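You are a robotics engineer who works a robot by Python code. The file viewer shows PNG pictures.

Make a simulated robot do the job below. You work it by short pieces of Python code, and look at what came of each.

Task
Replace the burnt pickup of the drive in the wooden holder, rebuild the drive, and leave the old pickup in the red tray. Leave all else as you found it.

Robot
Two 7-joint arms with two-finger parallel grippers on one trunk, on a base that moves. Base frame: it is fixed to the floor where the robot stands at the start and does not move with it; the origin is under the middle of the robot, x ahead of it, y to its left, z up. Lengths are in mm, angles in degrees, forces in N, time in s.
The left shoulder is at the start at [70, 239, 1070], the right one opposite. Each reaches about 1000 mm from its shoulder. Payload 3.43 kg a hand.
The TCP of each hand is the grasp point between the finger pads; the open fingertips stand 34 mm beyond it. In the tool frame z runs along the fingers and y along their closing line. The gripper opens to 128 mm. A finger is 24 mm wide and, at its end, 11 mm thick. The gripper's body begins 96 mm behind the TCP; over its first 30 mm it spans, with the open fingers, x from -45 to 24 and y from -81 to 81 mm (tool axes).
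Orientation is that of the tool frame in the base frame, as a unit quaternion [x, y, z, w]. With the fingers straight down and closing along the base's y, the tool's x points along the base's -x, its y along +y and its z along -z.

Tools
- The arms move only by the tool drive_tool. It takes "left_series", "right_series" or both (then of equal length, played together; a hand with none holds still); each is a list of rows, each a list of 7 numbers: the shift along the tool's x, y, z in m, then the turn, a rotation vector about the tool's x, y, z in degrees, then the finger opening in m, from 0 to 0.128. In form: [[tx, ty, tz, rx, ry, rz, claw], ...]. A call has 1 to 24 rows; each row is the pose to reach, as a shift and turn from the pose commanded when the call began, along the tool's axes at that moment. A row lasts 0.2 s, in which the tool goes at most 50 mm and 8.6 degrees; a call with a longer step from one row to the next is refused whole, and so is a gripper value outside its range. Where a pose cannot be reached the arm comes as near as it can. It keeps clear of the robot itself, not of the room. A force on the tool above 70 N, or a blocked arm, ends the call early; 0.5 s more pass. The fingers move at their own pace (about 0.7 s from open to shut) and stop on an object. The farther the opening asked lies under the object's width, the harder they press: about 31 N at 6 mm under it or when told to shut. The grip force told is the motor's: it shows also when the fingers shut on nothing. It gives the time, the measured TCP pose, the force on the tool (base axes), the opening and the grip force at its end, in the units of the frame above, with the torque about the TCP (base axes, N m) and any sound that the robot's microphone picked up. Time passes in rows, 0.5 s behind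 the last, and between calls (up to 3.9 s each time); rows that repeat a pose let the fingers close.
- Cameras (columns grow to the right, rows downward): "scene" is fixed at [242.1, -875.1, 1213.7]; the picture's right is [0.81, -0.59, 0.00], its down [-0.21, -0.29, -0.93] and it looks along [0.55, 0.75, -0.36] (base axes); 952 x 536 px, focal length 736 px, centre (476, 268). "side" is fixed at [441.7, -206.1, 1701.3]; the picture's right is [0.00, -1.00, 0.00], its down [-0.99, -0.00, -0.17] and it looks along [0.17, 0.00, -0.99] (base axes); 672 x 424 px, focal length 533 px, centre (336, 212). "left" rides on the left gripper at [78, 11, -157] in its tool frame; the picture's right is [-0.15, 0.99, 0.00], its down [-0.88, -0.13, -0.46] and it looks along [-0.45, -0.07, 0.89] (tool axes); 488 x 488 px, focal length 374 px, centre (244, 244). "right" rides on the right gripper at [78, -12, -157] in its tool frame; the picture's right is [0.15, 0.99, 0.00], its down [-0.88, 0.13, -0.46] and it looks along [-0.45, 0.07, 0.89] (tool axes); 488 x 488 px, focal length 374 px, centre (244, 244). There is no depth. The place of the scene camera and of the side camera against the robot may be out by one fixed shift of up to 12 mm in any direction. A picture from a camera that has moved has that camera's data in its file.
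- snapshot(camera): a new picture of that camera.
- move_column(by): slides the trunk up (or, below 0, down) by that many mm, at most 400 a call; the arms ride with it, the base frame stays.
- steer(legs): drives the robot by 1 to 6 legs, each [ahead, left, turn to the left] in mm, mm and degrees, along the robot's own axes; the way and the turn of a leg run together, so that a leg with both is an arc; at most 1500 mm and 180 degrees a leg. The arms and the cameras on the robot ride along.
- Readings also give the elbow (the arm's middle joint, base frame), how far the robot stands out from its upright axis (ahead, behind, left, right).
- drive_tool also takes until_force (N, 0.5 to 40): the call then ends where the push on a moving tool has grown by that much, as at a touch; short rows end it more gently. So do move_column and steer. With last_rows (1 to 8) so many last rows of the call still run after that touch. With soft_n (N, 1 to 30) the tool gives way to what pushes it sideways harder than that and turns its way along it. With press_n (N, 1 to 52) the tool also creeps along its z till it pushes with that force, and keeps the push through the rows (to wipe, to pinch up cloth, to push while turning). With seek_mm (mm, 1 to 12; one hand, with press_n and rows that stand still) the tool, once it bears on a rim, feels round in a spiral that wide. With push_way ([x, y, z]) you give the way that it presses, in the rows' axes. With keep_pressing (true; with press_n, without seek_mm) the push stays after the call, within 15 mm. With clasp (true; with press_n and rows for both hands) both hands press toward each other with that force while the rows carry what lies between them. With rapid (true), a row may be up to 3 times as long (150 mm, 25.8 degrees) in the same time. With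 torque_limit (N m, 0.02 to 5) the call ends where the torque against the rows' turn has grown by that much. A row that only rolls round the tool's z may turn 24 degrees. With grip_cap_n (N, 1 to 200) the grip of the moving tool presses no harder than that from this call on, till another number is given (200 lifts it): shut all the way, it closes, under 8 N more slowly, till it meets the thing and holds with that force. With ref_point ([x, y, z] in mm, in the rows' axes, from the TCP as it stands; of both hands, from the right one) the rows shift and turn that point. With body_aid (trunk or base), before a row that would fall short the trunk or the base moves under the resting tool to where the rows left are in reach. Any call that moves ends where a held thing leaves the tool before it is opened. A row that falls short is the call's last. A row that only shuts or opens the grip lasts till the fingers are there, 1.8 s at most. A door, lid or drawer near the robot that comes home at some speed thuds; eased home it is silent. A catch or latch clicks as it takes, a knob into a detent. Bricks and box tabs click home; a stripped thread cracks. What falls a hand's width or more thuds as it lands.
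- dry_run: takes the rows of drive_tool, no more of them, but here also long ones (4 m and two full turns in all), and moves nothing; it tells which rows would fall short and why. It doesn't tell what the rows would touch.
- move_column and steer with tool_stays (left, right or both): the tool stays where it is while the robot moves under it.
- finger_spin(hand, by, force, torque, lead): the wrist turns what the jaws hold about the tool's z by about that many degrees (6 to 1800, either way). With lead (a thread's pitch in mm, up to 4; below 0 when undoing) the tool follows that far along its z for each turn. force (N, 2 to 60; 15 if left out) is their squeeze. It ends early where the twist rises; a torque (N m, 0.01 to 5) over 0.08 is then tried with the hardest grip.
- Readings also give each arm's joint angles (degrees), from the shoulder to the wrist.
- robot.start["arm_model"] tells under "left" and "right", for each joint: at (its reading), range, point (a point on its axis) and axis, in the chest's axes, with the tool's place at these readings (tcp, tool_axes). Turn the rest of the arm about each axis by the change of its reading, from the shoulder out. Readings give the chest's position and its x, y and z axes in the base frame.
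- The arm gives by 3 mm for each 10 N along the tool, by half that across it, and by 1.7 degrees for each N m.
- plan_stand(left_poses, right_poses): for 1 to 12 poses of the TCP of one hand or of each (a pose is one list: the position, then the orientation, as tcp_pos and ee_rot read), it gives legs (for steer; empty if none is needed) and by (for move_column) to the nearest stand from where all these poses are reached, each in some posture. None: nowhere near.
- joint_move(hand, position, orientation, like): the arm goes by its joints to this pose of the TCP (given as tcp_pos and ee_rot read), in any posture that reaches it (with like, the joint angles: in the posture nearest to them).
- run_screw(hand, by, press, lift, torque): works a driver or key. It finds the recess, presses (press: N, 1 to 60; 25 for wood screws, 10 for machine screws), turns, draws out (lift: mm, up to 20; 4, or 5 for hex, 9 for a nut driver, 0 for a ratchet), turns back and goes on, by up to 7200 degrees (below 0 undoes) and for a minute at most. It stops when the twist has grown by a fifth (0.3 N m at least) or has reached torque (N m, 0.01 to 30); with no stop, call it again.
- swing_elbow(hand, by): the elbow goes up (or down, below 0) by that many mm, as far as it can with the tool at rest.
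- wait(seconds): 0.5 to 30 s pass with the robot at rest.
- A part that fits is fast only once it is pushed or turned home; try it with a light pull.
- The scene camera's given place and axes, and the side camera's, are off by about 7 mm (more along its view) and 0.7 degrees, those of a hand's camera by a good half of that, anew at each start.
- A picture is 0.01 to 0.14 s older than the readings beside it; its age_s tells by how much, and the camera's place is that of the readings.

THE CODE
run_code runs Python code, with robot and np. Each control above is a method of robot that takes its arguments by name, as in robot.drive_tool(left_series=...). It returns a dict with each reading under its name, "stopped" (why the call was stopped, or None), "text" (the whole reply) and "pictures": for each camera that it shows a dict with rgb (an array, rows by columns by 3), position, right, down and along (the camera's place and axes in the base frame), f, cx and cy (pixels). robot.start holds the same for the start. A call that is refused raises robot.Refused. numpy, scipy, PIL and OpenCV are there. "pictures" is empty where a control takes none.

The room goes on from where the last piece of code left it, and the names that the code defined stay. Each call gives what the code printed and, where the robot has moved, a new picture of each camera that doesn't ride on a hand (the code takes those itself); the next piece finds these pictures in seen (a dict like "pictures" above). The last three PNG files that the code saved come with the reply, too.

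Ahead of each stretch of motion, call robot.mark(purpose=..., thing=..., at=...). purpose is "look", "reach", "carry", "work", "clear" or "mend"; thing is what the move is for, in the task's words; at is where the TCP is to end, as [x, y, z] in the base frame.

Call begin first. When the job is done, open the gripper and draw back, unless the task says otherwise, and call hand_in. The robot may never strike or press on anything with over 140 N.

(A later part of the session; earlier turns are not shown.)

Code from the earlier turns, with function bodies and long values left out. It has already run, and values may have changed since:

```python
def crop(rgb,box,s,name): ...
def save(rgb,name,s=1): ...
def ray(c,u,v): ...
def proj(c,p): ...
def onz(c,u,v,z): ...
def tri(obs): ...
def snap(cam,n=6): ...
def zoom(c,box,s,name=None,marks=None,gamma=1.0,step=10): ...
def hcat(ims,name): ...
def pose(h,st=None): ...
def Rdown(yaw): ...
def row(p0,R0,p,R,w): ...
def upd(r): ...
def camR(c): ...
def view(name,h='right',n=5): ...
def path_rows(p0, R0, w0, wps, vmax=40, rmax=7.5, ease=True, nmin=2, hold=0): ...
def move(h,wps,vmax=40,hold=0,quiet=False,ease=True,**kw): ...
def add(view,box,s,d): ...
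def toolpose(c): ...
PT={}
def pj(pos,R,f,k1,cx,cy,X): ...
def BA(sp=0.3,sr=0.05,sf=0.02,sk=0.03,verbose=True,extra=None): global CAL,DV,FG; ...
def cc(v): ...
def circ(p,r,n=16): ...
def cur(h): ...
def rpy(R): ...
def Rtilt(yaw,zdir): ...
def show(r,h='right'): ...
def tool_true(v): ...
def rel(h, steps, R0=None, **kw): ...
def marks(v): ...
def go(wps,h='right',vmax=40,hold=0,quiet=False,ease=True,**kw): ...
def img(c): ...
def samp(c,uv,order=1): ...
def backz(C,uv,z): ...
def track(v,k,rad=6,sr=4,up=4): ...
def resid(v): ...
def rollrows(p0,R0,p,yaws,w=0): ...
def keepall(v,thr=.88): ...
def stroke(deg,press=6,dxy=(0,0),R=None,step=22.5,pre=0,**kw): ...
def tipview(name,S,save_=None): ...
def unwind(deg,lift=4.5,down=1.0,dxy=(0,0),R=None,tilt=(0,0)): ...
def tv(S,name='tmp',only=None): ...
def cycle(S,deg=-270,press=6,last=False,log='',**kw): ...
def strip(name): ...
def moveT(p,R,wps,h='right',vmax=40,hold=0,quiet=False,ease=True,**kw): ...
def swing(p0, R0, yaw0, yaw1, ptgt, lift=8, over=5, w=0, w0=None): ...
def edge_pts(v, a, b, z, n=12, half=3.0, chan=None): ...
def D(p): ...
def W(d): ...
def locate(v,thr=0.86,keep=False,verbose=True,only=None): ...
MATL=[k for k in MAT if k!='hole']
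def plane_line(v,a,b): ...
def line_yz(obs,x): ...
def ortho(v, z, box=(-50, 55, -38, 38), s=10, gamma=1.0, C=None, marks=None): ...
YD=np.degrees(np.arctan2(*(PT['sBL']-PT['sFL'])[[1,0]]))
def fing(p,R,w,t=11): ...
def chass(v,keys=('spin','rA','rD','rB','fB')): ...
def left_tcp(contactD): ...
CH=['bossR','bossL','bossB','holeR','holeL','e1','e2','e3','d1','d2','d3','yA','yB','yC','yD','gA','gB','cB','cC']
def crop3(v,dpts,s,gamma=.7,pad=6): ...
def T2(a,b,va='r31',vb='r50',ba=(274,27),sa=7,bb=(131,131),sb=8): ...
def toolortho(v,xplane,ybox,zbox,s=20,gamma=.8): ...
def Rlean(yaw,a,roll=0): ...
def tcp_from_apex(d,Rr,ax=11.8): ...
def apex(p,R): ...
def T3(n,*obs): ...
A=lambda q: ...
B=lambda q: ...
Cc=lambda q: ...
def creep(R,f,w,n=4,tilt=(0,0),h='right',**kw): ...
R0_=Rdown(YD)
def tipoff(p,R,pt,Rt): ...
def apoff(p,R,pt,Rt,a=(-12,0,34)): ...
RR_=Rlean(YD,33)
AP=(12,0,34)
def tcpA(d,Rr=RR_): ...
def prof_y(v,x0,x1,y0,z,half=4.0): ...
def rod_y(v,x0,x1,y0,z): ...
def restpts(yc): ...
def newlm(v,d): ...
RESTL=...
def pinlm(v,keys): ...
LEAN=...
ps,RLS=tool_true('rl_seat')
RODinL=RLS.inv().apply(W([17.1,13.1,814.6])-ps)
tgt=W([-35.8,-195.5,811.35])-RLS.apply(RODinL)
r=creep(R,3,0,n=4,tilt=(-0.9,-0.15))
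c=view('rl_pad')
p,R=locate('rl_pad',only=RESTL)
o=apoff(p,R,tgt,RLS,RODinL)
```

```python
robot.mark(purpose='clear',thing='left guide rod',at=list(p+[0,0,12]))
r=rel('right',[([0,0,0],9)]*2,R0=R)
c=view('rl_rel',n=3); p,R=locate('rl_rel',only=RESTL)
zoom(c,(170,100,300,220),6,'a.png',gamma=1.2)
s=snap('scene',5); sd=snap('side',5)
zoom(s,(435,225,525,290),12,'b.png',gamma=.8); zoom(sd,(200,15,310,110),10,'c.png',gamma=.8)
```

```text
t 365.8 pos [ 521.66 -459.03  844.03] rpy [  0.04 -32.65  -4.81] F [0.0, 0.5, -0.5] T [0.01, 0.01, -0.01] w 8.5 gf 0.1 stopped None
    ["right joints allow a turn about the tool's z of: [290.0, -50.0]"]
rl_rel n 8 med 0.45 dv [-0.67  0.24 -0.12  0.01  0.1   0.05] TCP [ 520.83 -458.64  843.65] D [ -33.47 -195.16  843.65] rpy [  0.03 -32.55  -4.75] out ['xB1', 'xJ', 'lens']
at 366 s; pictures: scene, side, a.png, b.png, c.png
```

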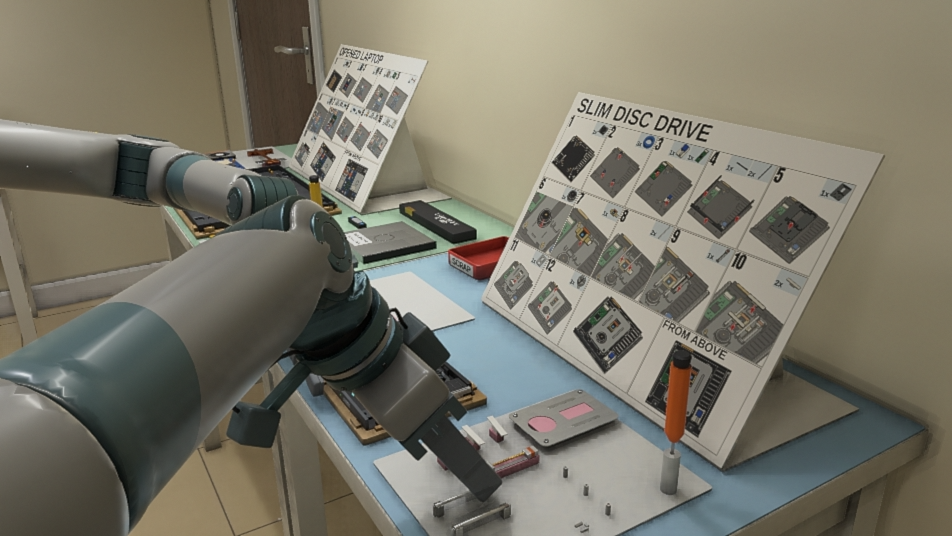

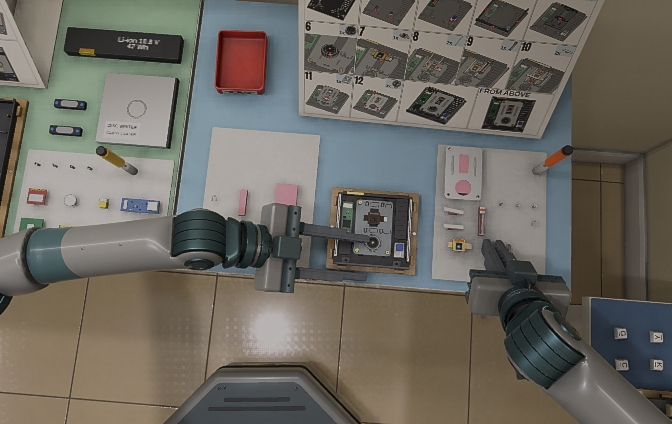

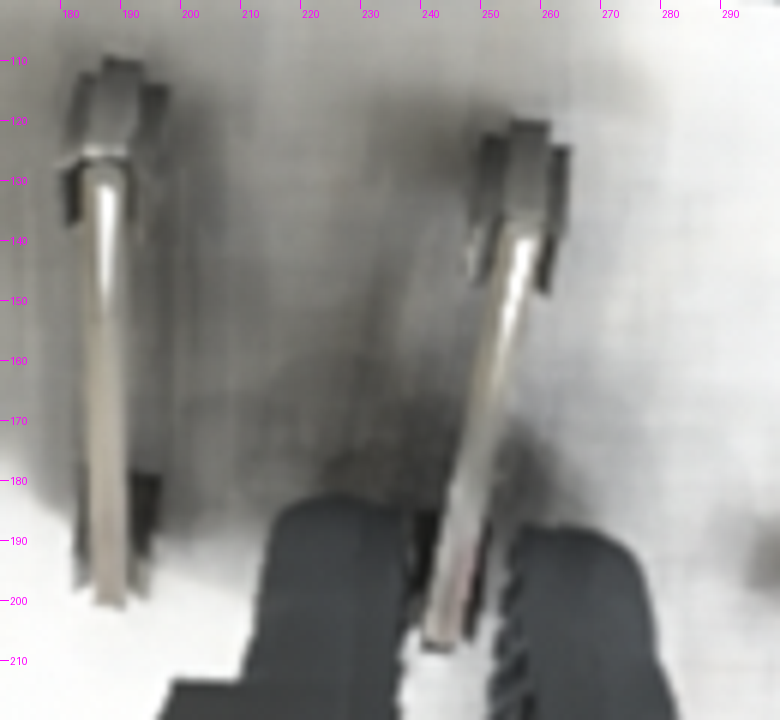

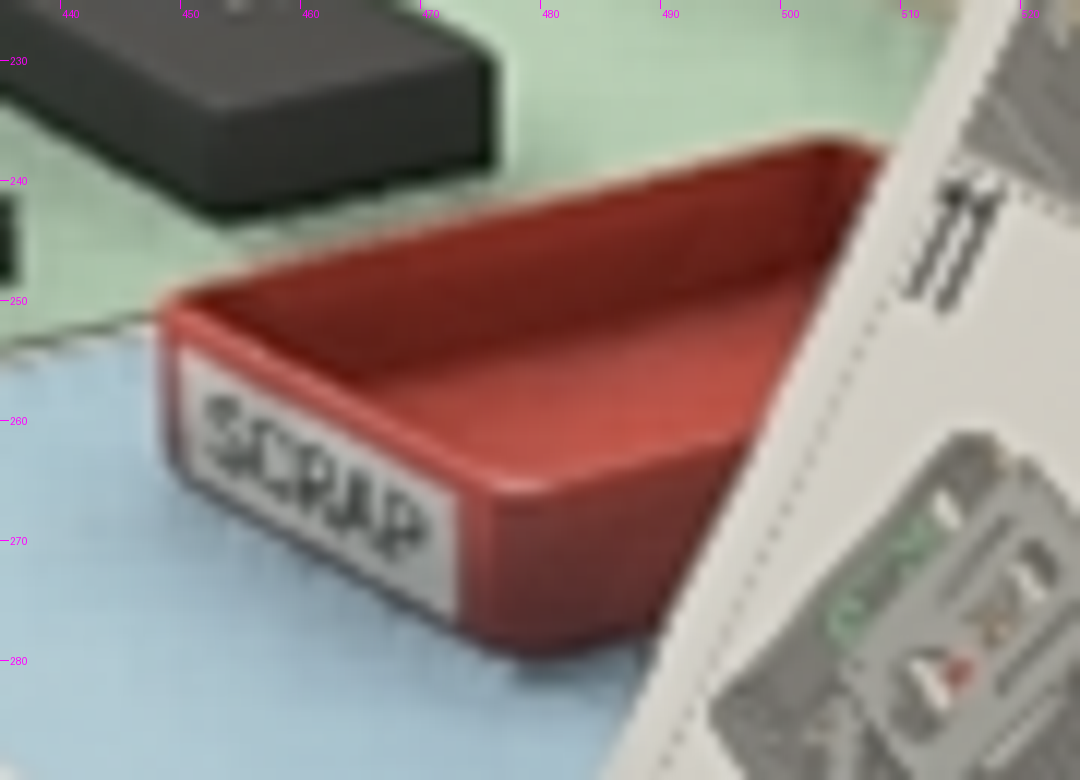

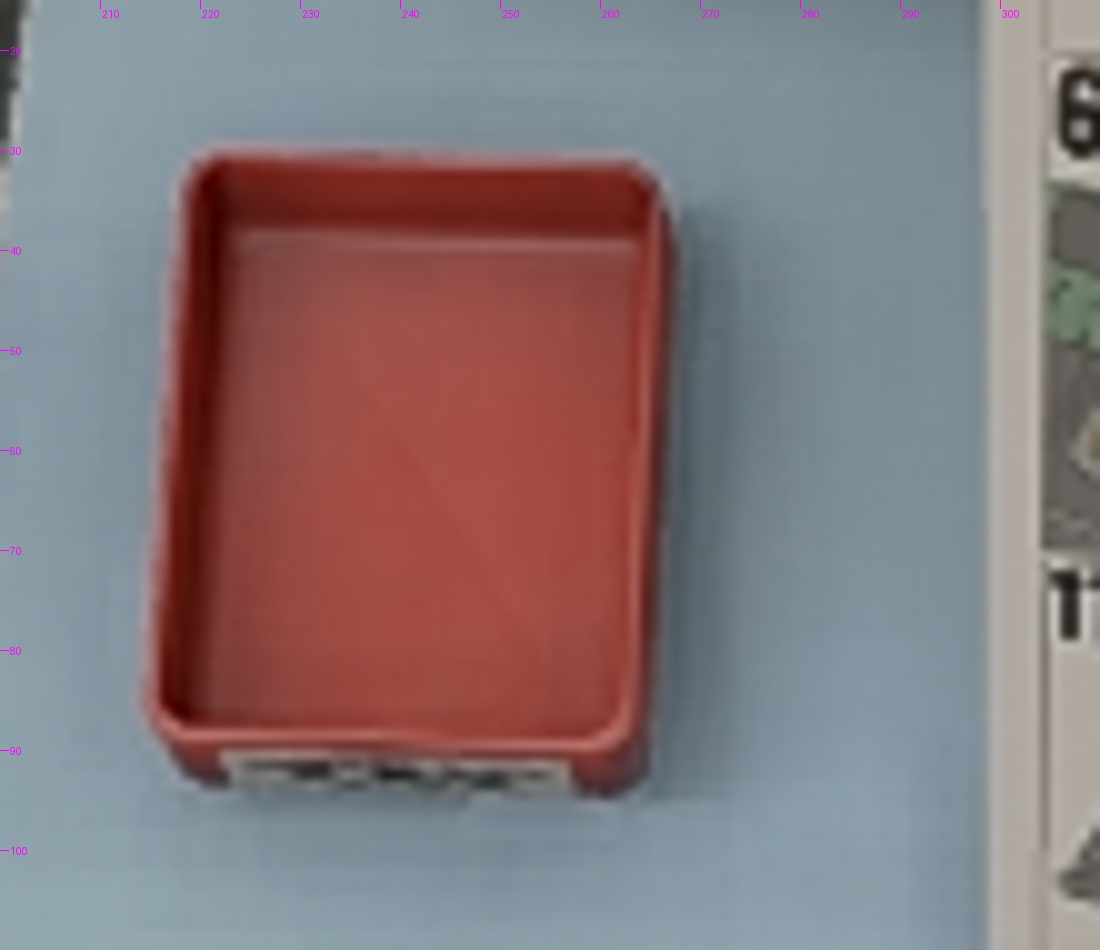

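```python
Cs,Cd=cc('scene'),cc('side')
def T4(n,a,b):
    X,e=tri([(Cs,435+a[0]/12,225+a[1]/12),(Cd,200+b[0]/10,15+b[1]/10)]); print(n,X,e); return X
T4('near-left rim',(155,303),(143,738)); T4('near-right rim',(508,498),(630,752)); T4('far-left rim',(832,130),(192,146))
T4('label TL',(182,345),(220,750)); T4('label BR',(458,622),(572,790))
for n,q in [('NL',(143,738)),('NR',(630,752)),('FR',(668,160)),('FL',(192,146))]: print(n,onz(Cd,200+q[0]/10,15+q[1]/10,825))
# poster edge
for n,q in [('poster front-left',(299,118))]: print(n,onz(Cd,q[0],q[1],800))
print(tri([(Cs,579,93),(Cd,299,-40)]))
for lean in(0,10,18,25):
  for yaw in (YD,12):
    Rt=Rlean(yaw,lean)
    pt=np.array([838,-50,807])-Rt.apply([0,0,34])
    t_=robot.dry_run(right_series=[row(p,R,W([16,0,880]),Rdown(YD),20),row(p,R,pt+[0,0,50],Rt,20),row(p,R,pt,Rt,20)])['text']; print(lean,yaw,t_[:300])
```

```text
near-left rim [814.9    4.9  819.75] [array([-0.6,  0.2]), array([ 0.2, -0.5])]
near-right rim [809.76 -79.49 821.86] [array([ 0.1, -0. ]), array([-0. ,  0.1])]
far-left rim [922.32   0.51 821.63] [array([ 0.8, -0.3]), array([-0.3,  0.7])]
label TL [811.71  -7.91 819.1 ] [array([ 0.1, -0. ]), array([-0.1,  0.1])]
label BR [811.56 -66.32 801.08] [array([ 0., -0.]), array([-0.,  0.])]
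NL [811.73   3.99 825.  ]
NR [808.58 -80.02 825.  ]
FR [918.43 -84.62 825.  ]
FL [921.76  -0.83 825.  ]
poster front-left [ 767.11 -140.43  800.  ]
(array([ 899.62, -164.4 , 1060.96]), [array([-7.3,  3.6]), array([ 4.2, -7. ])])
0 -4.822749069105024 right hand would fall short: row 2, 3 (row 2: the arm is stretched; short by 29.0 mm and 0.0 degrees; no clear posture reaches the last pose from here; it does with the base 100.0 mm ahead and 0.0 to the left; it does with the tool turned by [19.0, -23.0, 0.0] degrees about the base axes; with body_
0 12 right hand would fall short: row 2, 3 (row 2: joint 7 at its end (1 is at the shoulder); short by 28.0 mm and 1.0 degrees; no clear posture reaches the last pose from here; it does with the base 100.0 mm ahead and 0.0 to the left; it does with the tool turned by [25.0, -16.0, 0.0] degrees about the 
10 -4.822749069105024 every row is in reach
10 12 every row is in reach
18 -4.822749069105024 every row is in reach
18 12 every row is in reach
25 -4.822749069105024 every row is in reach
25 12 every row is in reach
at 366 s; pictures: scene, side
```

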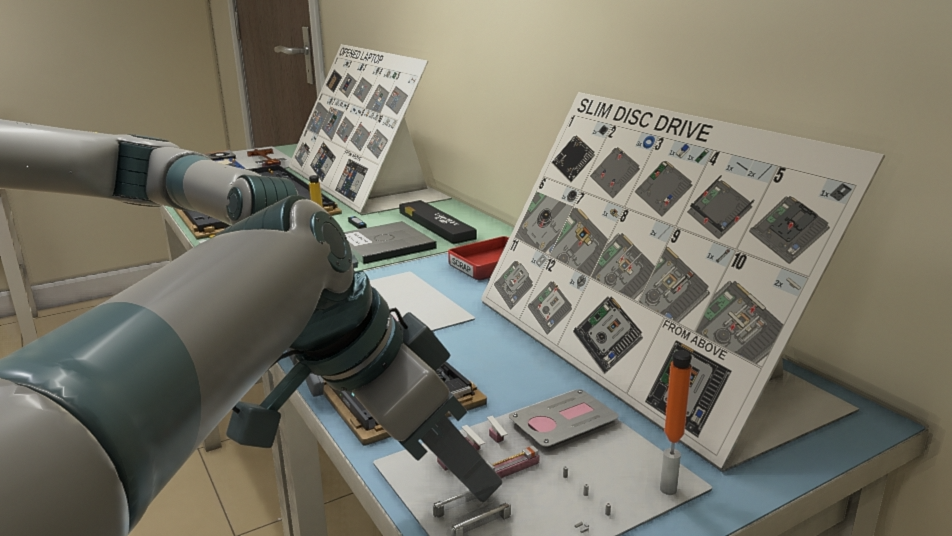

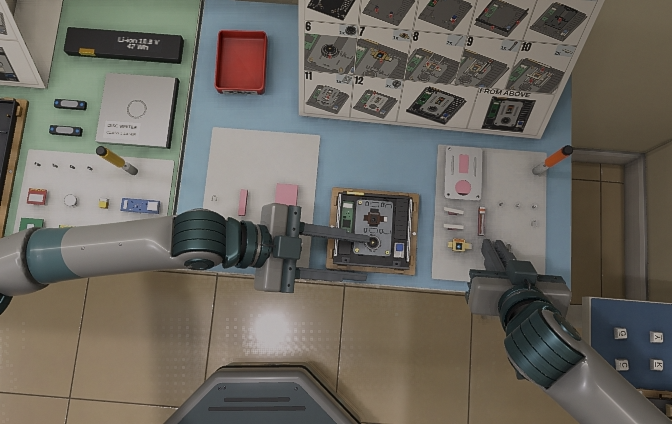

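```python
RP=Rlean(YD,14); OLD=tcpA([4.8,0.1,812.5],RP); hov=OLD+[0,0,6.5]
robot.mark(purpose='reach',thing='old pickup',at=list(OLD))
wps=[(p+[0,0,10],RR_,9,8),(p+[5,25,24],Rlean(YD,29),14),(hov+[0,-25,14],RP,27),(hov+[0,0,5],RP,27,18),(hov,RP,27,4)]
r=moveT(p,R,wps,hold=1)
c=view('r78'); p,R=locate('r78',only=CH+LEAN); print('off',apoff(p,R,OLD,RP,AP))
zoom(c,(150,90,340,270),6,'a.png',gamma=.7)
hcat([ortho('r78',816.3,box=(-14,50,-26,26),s=12,gamma=.8),ortho('r78',812.8,box=(-14,50,-26,26),s=12,gamma=.8)],'b.png')
```

```text
t 368.2 pos [ 578.81 -268.52  852.87] rpy [ -0.39 -14.15  -5.11] F [0.3, -0.1, -0.1] T [0.02, 0.02, 0.01] w 26.6 gf 0.1 stopped None
    ["right joints allow a turn about the tool's z of: [290.0, -60.0]"]
r78 n 20 med 0.34 dv [ 0.98  1.04  0.17  0.02  0.01 -0.05] TCP [ 579.77 -267.53  853.03] D [  9.2    0.23 853.03] rpy [ -0.37 -14.14  -5.16] out ['zk1', 'zt1']
off [ 1.07 -0.06  4.62]
at 368 s; pictures: scene, side, a.png, b.png
```

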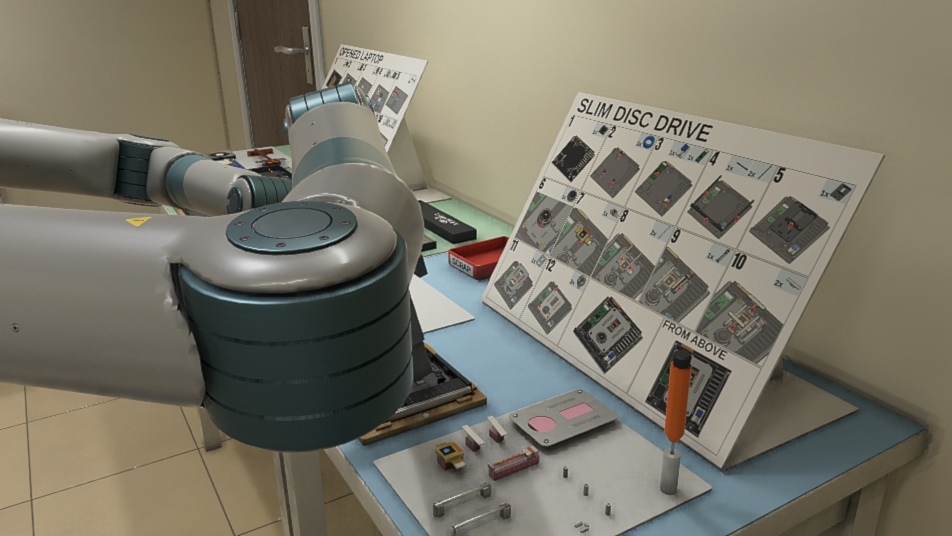

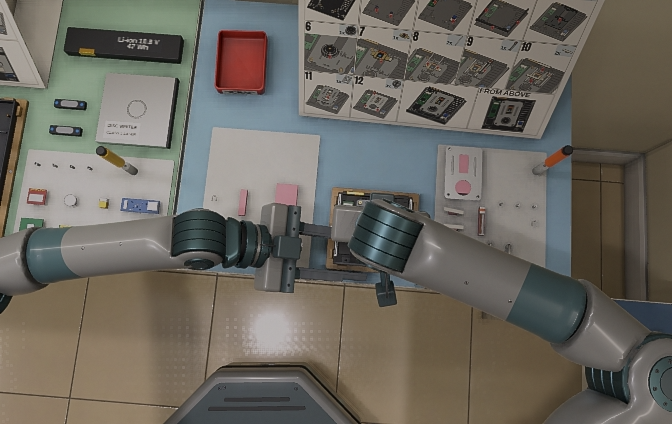

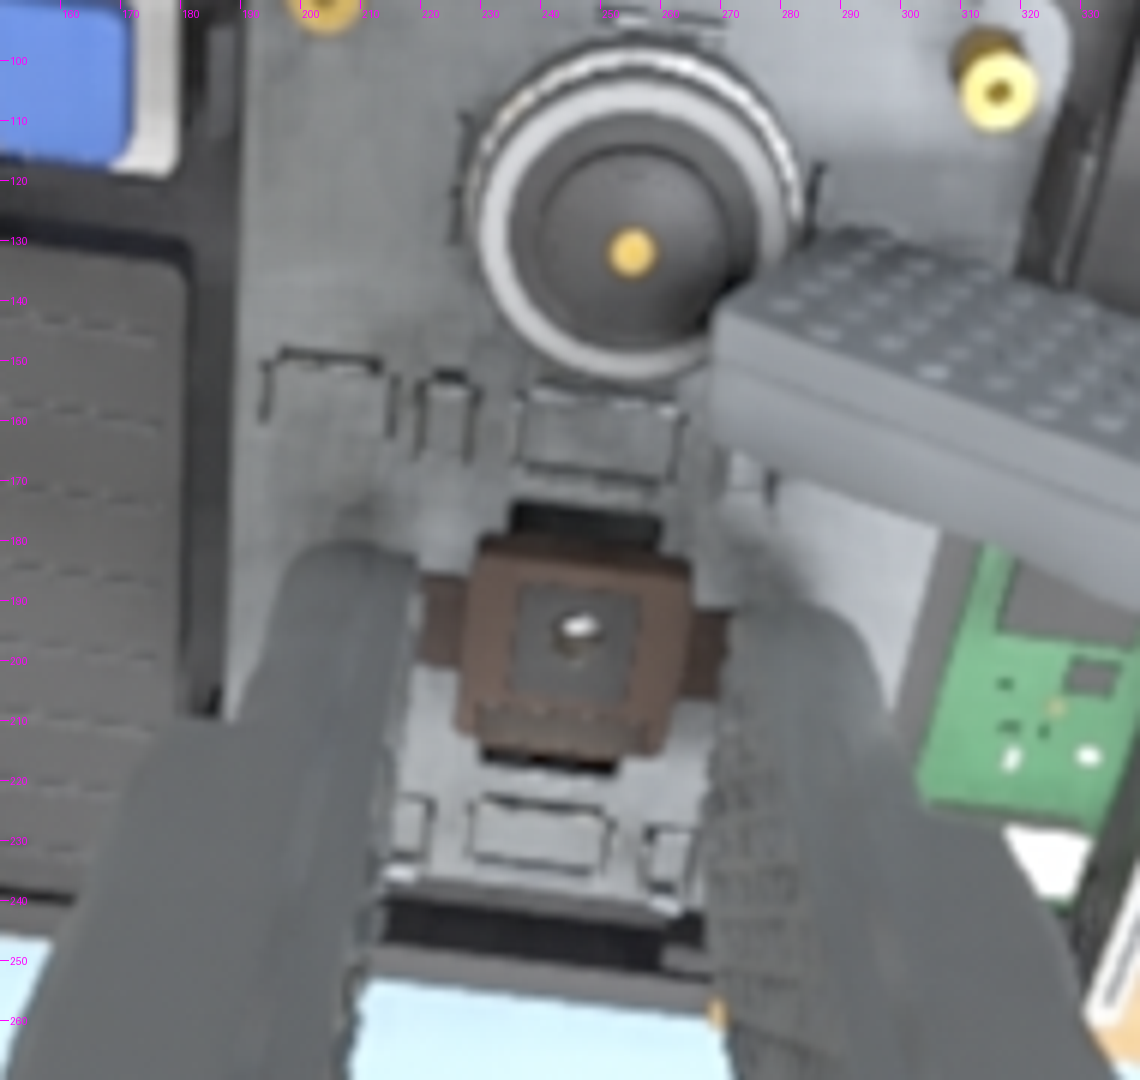

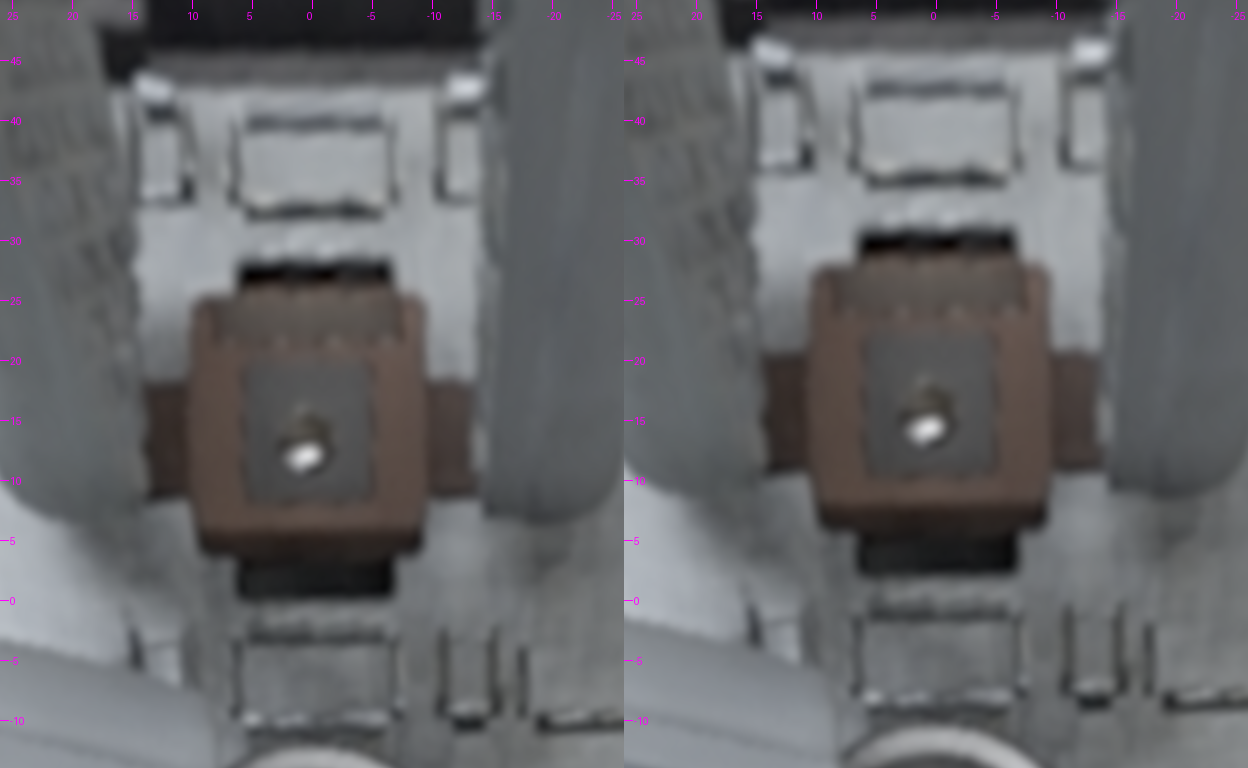

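```python
r=creep(R,2.5,27,n=6,tilt=(-0.05,0.03))
c=view('r79'); p,R=locate('r79',only=CH+LEAN); o=apoff(p,R,OLD,RP,AP); print('off',o)
if o[2]<1.0 and abs(o[1])<1.0:
    r=rel('right',[([0,0,0],0)]*5,R0=R,grip_cap_n=12,soft_n=2)
    c=view('op_seat'); p,R=locate('op_seat',only=CH+LEAN); print('off',apoff(p,R,OLD,RP,AP),r.get('right_mean force'))
    im0=zoom(c,(190,140,300,250),7,gamma=.7)
    if r['right_grip_width']>15:
        robot.mark(purpose='work',thing='old pickup',at=list(p+[0,0,9]))
        r=rel('right',[([0,0,z],0) for z in (2,4.5,7,9)],R0=R,until_force=7)
        c=view('r80'); p,R=locate('r80',only=CH+LEAN); print('off',apoff(p,R,OLD,RP,AP))
l=snap('left',4)
hcat([im0,zoom(c,(190,140,300,250),7,gamma=.7)],'a.png'); zoom(l['f32'][::-1,::-1],(55,260,195,340),9,'b.png',gamma=.7)
```

```text
t 369.7 pos [ 579.11 -267.96  847.09] rpy [ -0.29 -14.1   -5.16] F [-0.8, -1.2, 1.8] T [-0.01, 0.07, 0.04] w 26.2 gf 0.0 stopped None
    ["right joints allow a turn about the tool's z of: [290.0, -60.0]"]
r79 n 18 med 0.37 dv [ 0.88 -0.19  0.53 -0.01  0.03  0.01] TCP [ 579.92 -268.17  847.56] D [  9.4   -0.39 847.56] rpy [ -0.31 -14.07  -5.14] out ['holeL', 'zk1']
off [ 1.23 -0.66 -0.84]
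t 371.3 pos [ 579.71 -267.88  848.74] rpy [ -0.25 -14.22  -5.06] F [-0.2, 0.7, 0.9] T [0.02, 0.01, 0.01] w 19.0 gf 10.9 stopped None
    ["right joints allow a turn about the tool's z of: [290.0, -60.0]"]
op_seat n 19 med 0.43 dv [ 0.03  0.63 -0.91  0.    0.04 -0.08] TCP [ 579.66 -267.41  847.76] D [  9.07   0.34 847.76] rpy [ -0.25 -14.19  -5.15] out ['zk1']
off [ 0.97  0.11 -0.64] [0.02, 0.79, 1.25]
t 372.5 pos [ 578.86 -266.12  856.6 ] rpy [ -0.21 -14.2   -5.13] F [0.2, -0.6, -0.7] T [0.01, -0.01, 0.01] w 19.0 gf 10.7 stopped None
    ["right joints allow a turn about the tool's z of: [290.0, -60.0]"]
r80 n 19 med 0.37 dv [ 0.69 -0.58 -0.36 -0.02  0.01 -0.05] TCP [ 579.52 -266.85  856.21] D [  8.89   0.88 856.21] rpy [ -0.24 -14.19  -5.18] out ['zw2', 'zk1']
off [0.79 0.66 7.81]
at 372 s; pictures: scene, side, a.png, b.png
```

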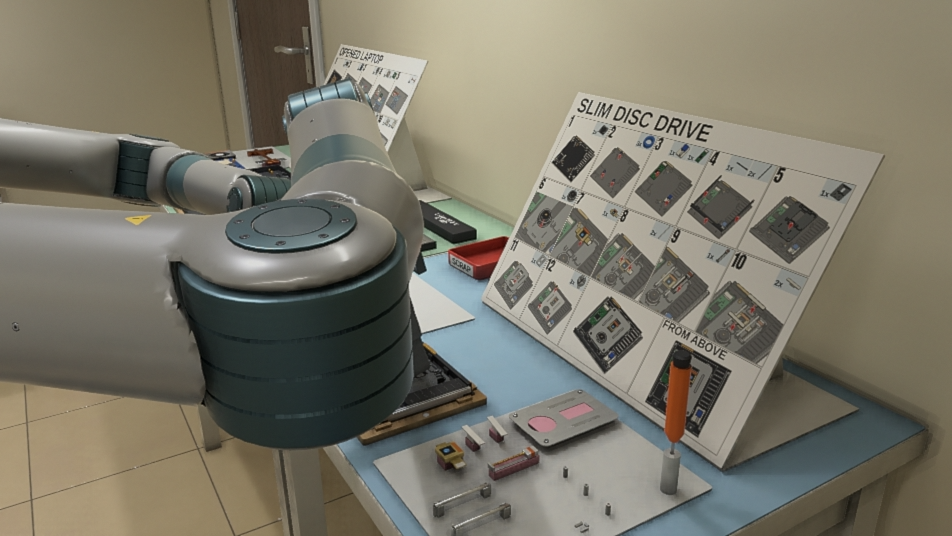

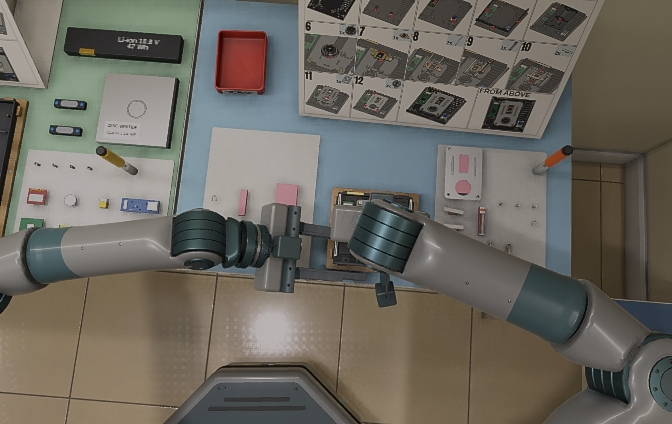

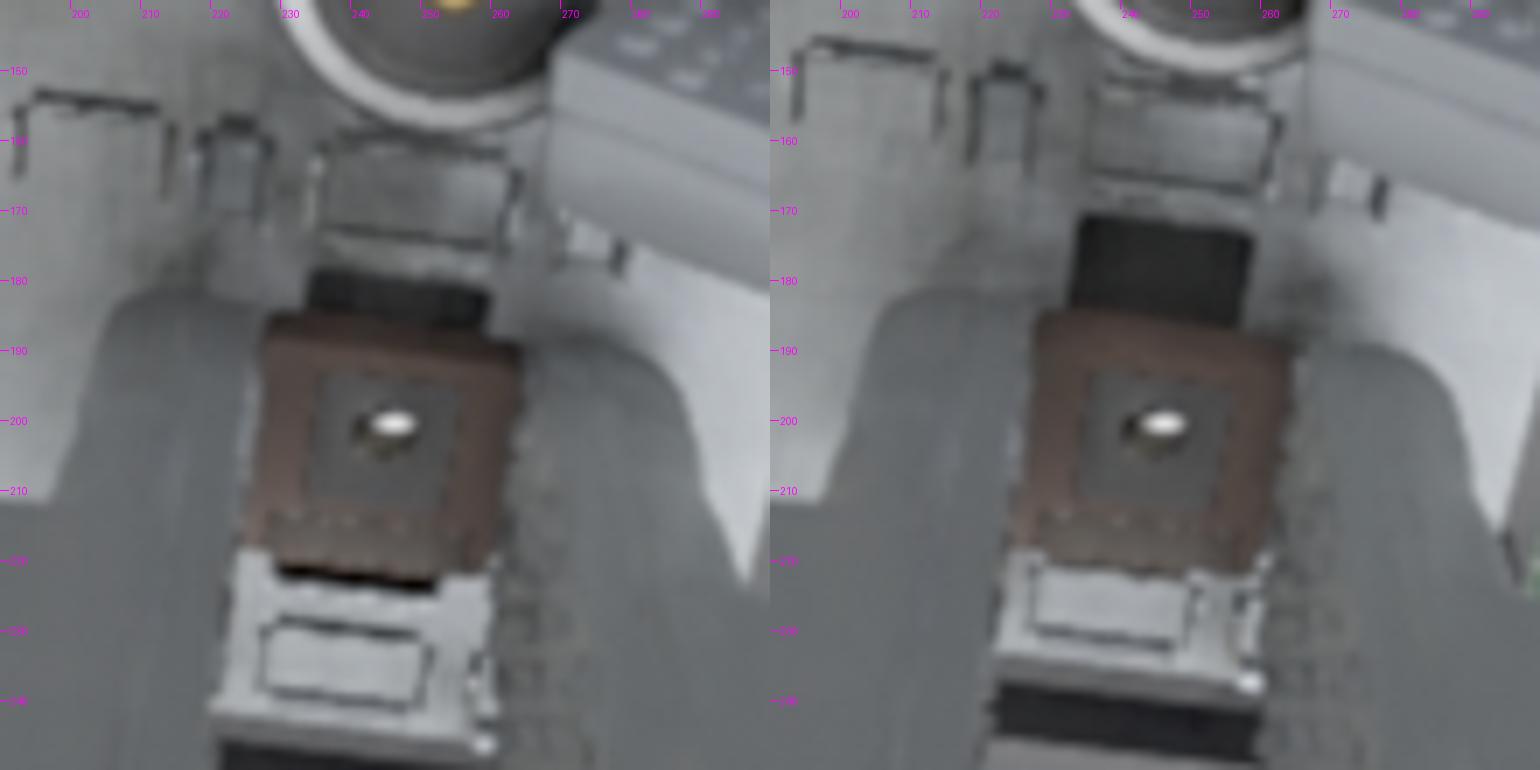

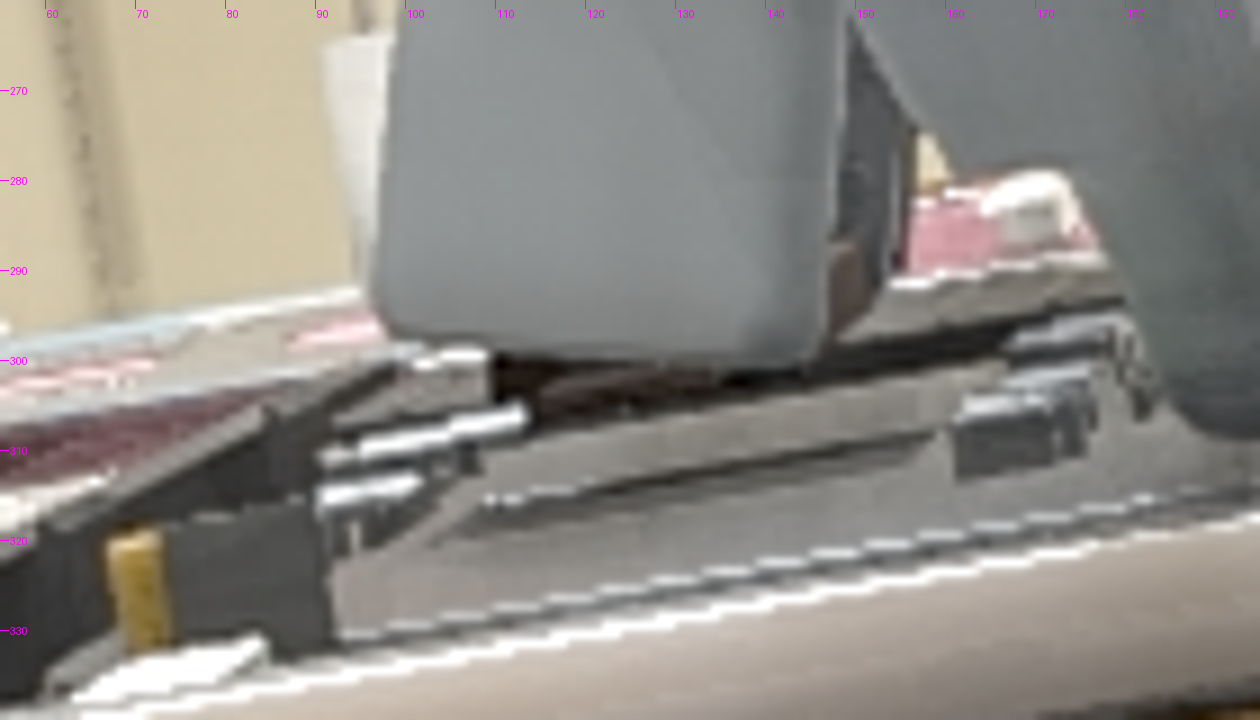

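```python
RT=Rlean(YD+2,14.5)
TR=np.array([846,-38,840.5])
robot.mark(purpose='carry',thing='old pickup',at=list(TR))
wps=[(p+[6,0,14],RP,0,14),([640,-255,884],RP,0,35),([715,-145,886],RT,0),([775,-65,884],RT,0),(TR+[-4,0,36],RT,0),(TR+[0,0,20],RT,0,16),(TR+[0,0,8],RT,0,9)]
rows=path_rows(p,R,0,wps,hold=1); print(len(rows)); t_=robot.dry_run(right_series=rows)['text']; print(t_)
if 'every row' in t_:
    r=moveT(p,R,wps,hold=1); print(r['left_ft_force'],r['right_elbow'],r['chest position'])
    c=view('r81'); p,R=cur('right'); save(c['rgb'],'a.png',2)
```

```text
16
every row is in reach
t 376.5 pos [845.43 -37.1  847.39] rpy [  0.02 -14.72  -2.47] F [-0.8, -0.8, -0.5] T [0.05, 0.03, 0.02] w 19.0 gf 11.1 stopped None
    ["right joints allow a turn about the tool's z of: [320.0, -30.0]"]
[-0.3, -0.8, 24.1] [499.4, -217.2, 1067.6] [3.6, -0.5, 1068.8]
at 376 s; pictures: scene, side, a.png
```

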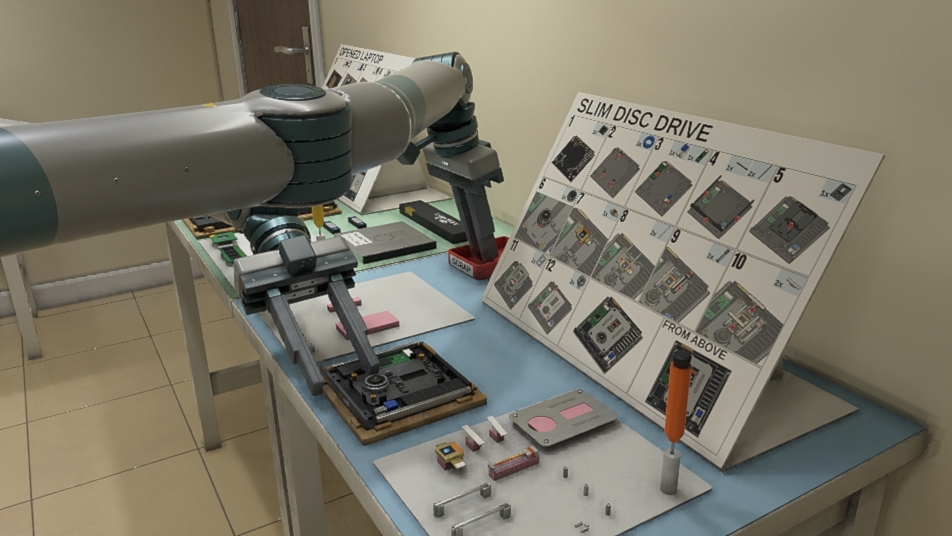

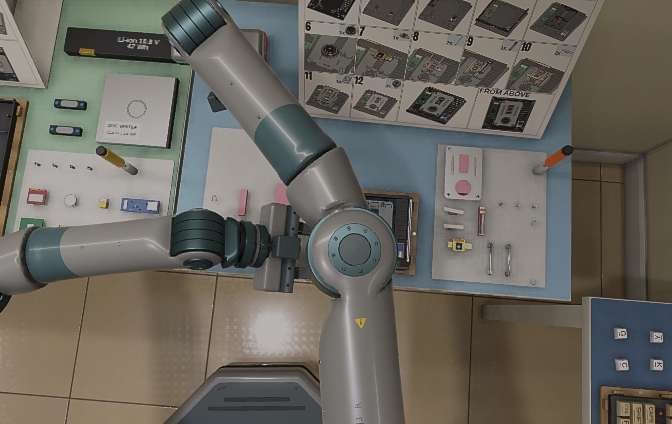

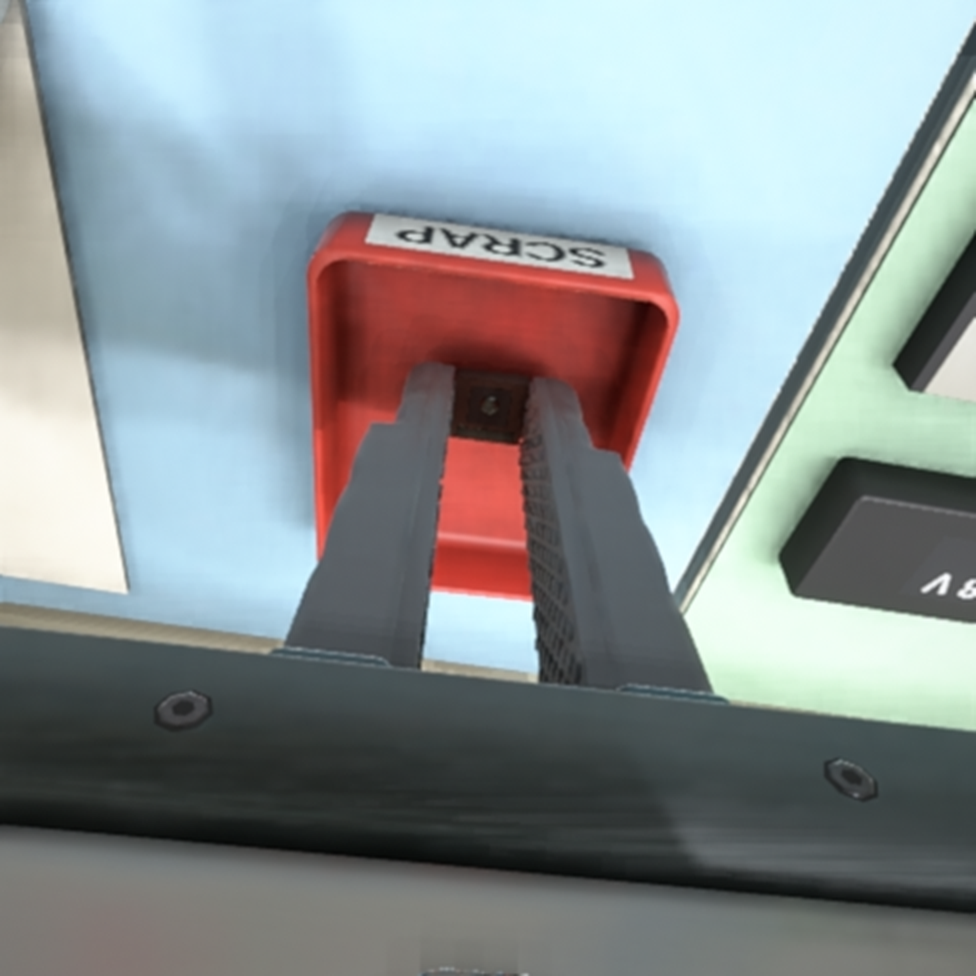

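```python
r=rel('right',[([0,0,-z],0) for z in (2.5,4.5,6,7.5,9,10.5,12)],R0=R,until_force=2.5)
print('stopped:',r['stopped'])
if r['stopped']:
    robot.mark(purpose='clear',thing='old pickup',at=list(TR+[0,0,40]))
    r=rel('right',[([0,0,0],29)]*2,R0=R)
c=view('r82',n=3); p,R=cur('right'); zoom(c,(150,100,350,300),5,'a.png',gamma=.7)
d=D(PT['lens']); print(d)
bx=(d[0]-14,d[0]+18,d[1]-26,d[1]+20)
hcat([ortho(v,816.3,box=bx,s=11,gamma=1.2) for v in('fb_pad','r57','r71')],'b.png')
hcat([ortho(v,816.3,box=(0.1,32.1,-26.25,19.75),s=11,gamma=.7) for v in('r44','r51','r68')],'c.png')
```

```text
t 378.4 pos [844.45 -35.71 840.99] rpy [  0.09 -14.76  -2.66] F [-0.2, -0.7, 0.7] T [-0.02, 0.0, -0.04] w 19.0 gf 10.2 stopped stopped in row 7 (right hand): the force on the tool changed by as much as was asked; the commanded pose now lies on the row's line, as far along as the tool got
    ["right joints allow a turn about the tool's z of: [320.0, -30.0]", "stopped in row 7 (right hand): the force on the tool changed by as much as was asked; the commanded pose now lies on the row's line, as far along as the tool got"]
stopped: stopped in row 7 (right hand): the force on the tool changed by as much as was asked; the commanded pose now lies on the row's line, as far along as the tool got
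t 379.2 pos [844.72 -35.53 840.75] rpy [  0.03 -14.75  -2.64] F [-0.2, 0.3, 0.6] T [-0.02, 0.02, 0.0] w 29.2 gf 0.1 stopped None
    ["right joints allow a turn about the tool's z of: [320.0, -30.0]"]
[ -21.07 -141.77  816.55]
at 379 s; pictures: scene, side, a.png, b.png, c.png
```

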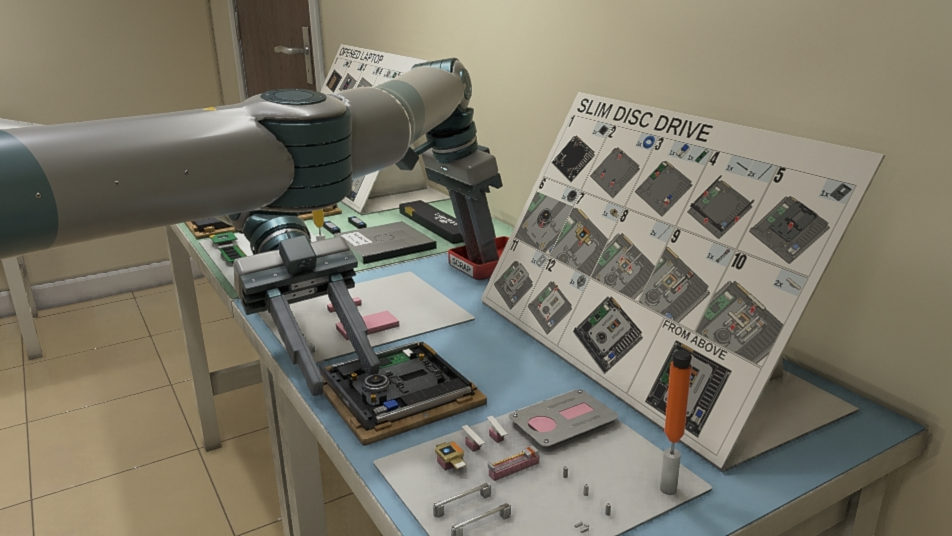

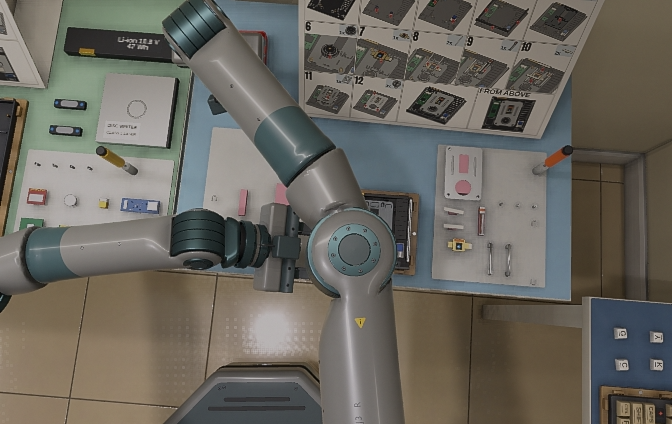

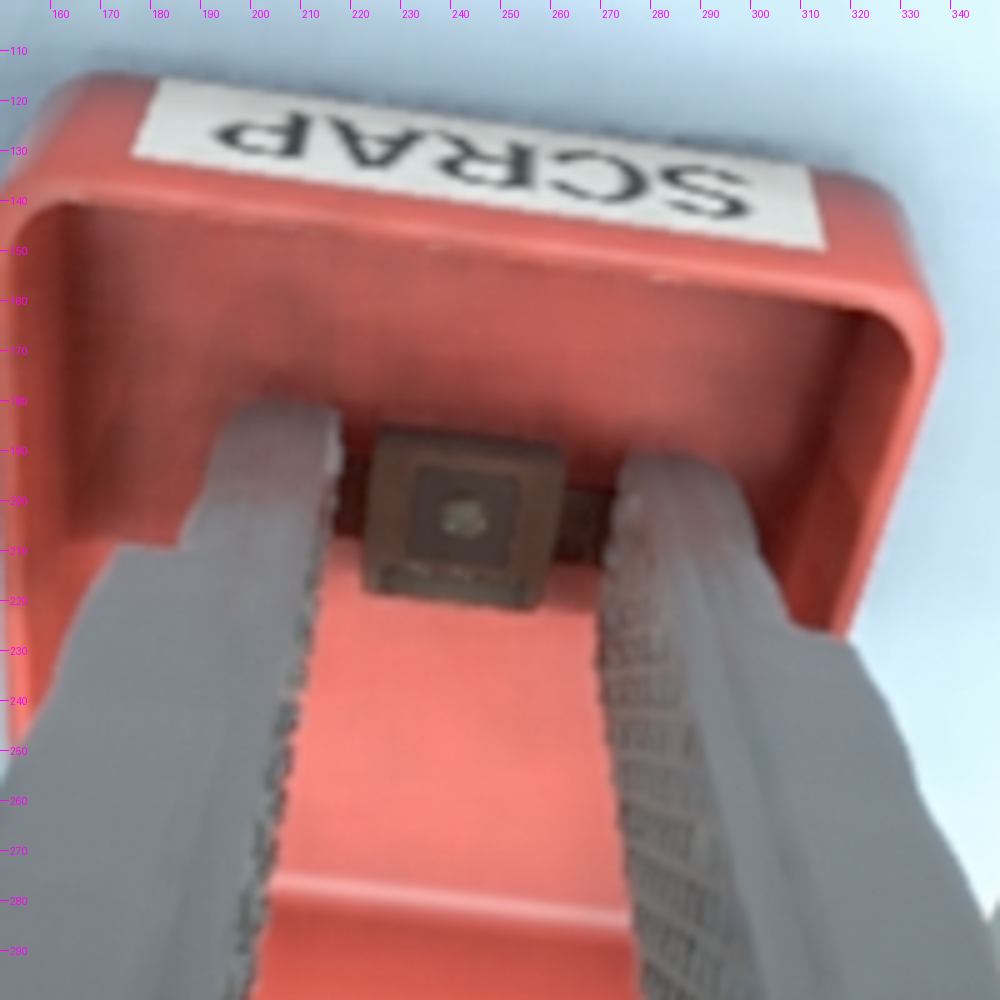

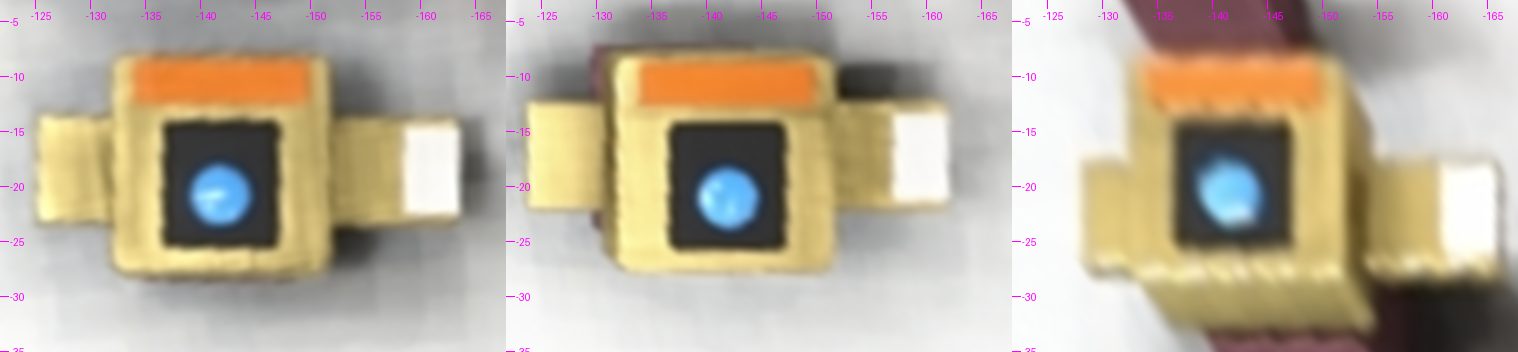

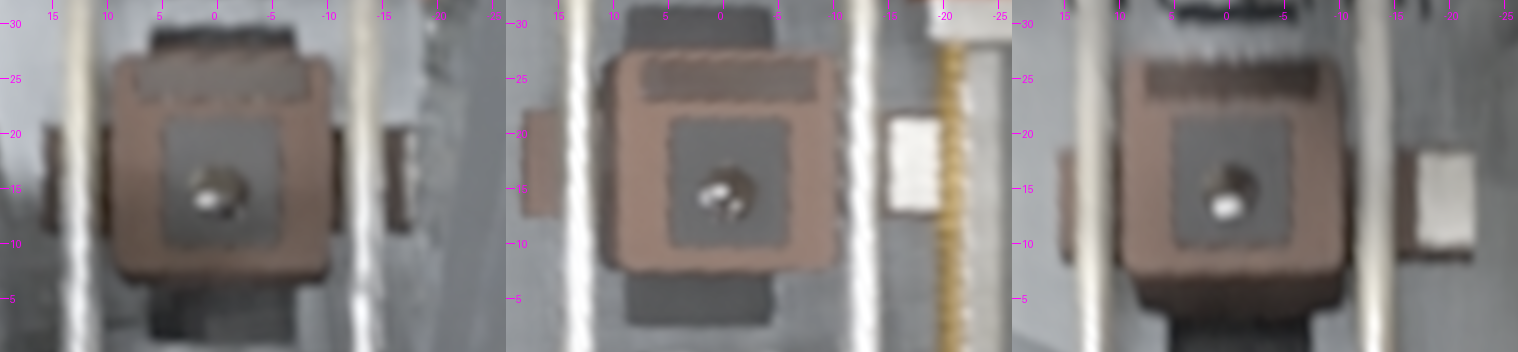

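```python
NEW=W([-17.9,-141.8,847.7]); hov=NEW+[0,0,6]
robot.mark(purpose='reach',thing='new pickup',at=list(NEW))
wps=[(p+[-1,0,22],RT,29,14),(p+[-12,-3,42],RT,29,25),([775,-65,886],RT,29),([715,-145,886],RT,29),([630,-290,882],Rlean(YD,7),28),(hov+[10,14,16],R0_,27),(hov+[0,0,5],R0_,27,16),(hov,R0_,27,4)]
rows=path_rows(p,R,29,wps,hold=1,vmax=45); print(len(rows)); t_=robot.dry_run(right_series=rows)['text']; print(t_)
if 'every row' in t_:
    r=moveT(p,R,wps,hold=1,vmax=45); print(r['left_ft_force'])
    c=view('r83'); p,R=locate('r83',only=MATL); print('off',tipoff(p,R,NEW,R0_))
    save(c['rgb'],'a.png',2)
    ortho('r83',816.3,box=bx,s=16,gamma=1.2).save('b.png')
```

```text
18
every row is in reach
t 383.7 pos [ 542.33 -407.83  854.42] rpy [ 0.11  0.08 -4.88] F [0.7, -0.2, 0.2] T [0.01, 0.02, 0.03] w 27.2 gf 0.0 stopped None
    ["right joints allow a turn about the tool's z of: [300.0, -40.0]"]
[-0.5, 0.2, 25.1]
r83 n 4 med 0.21 dv [-0.07  0.05  0.58 -0.    0.    0.01] TCP [ 542.26 -407.77  855.  ] D [ -16.39 -142.67  855.  ] rpy [ 0.11  0.08 -4.87] out []
off [ 1.46 -0.81  7.3 ]
at 384 s; pictures: scene, side, a.png, b.png
```

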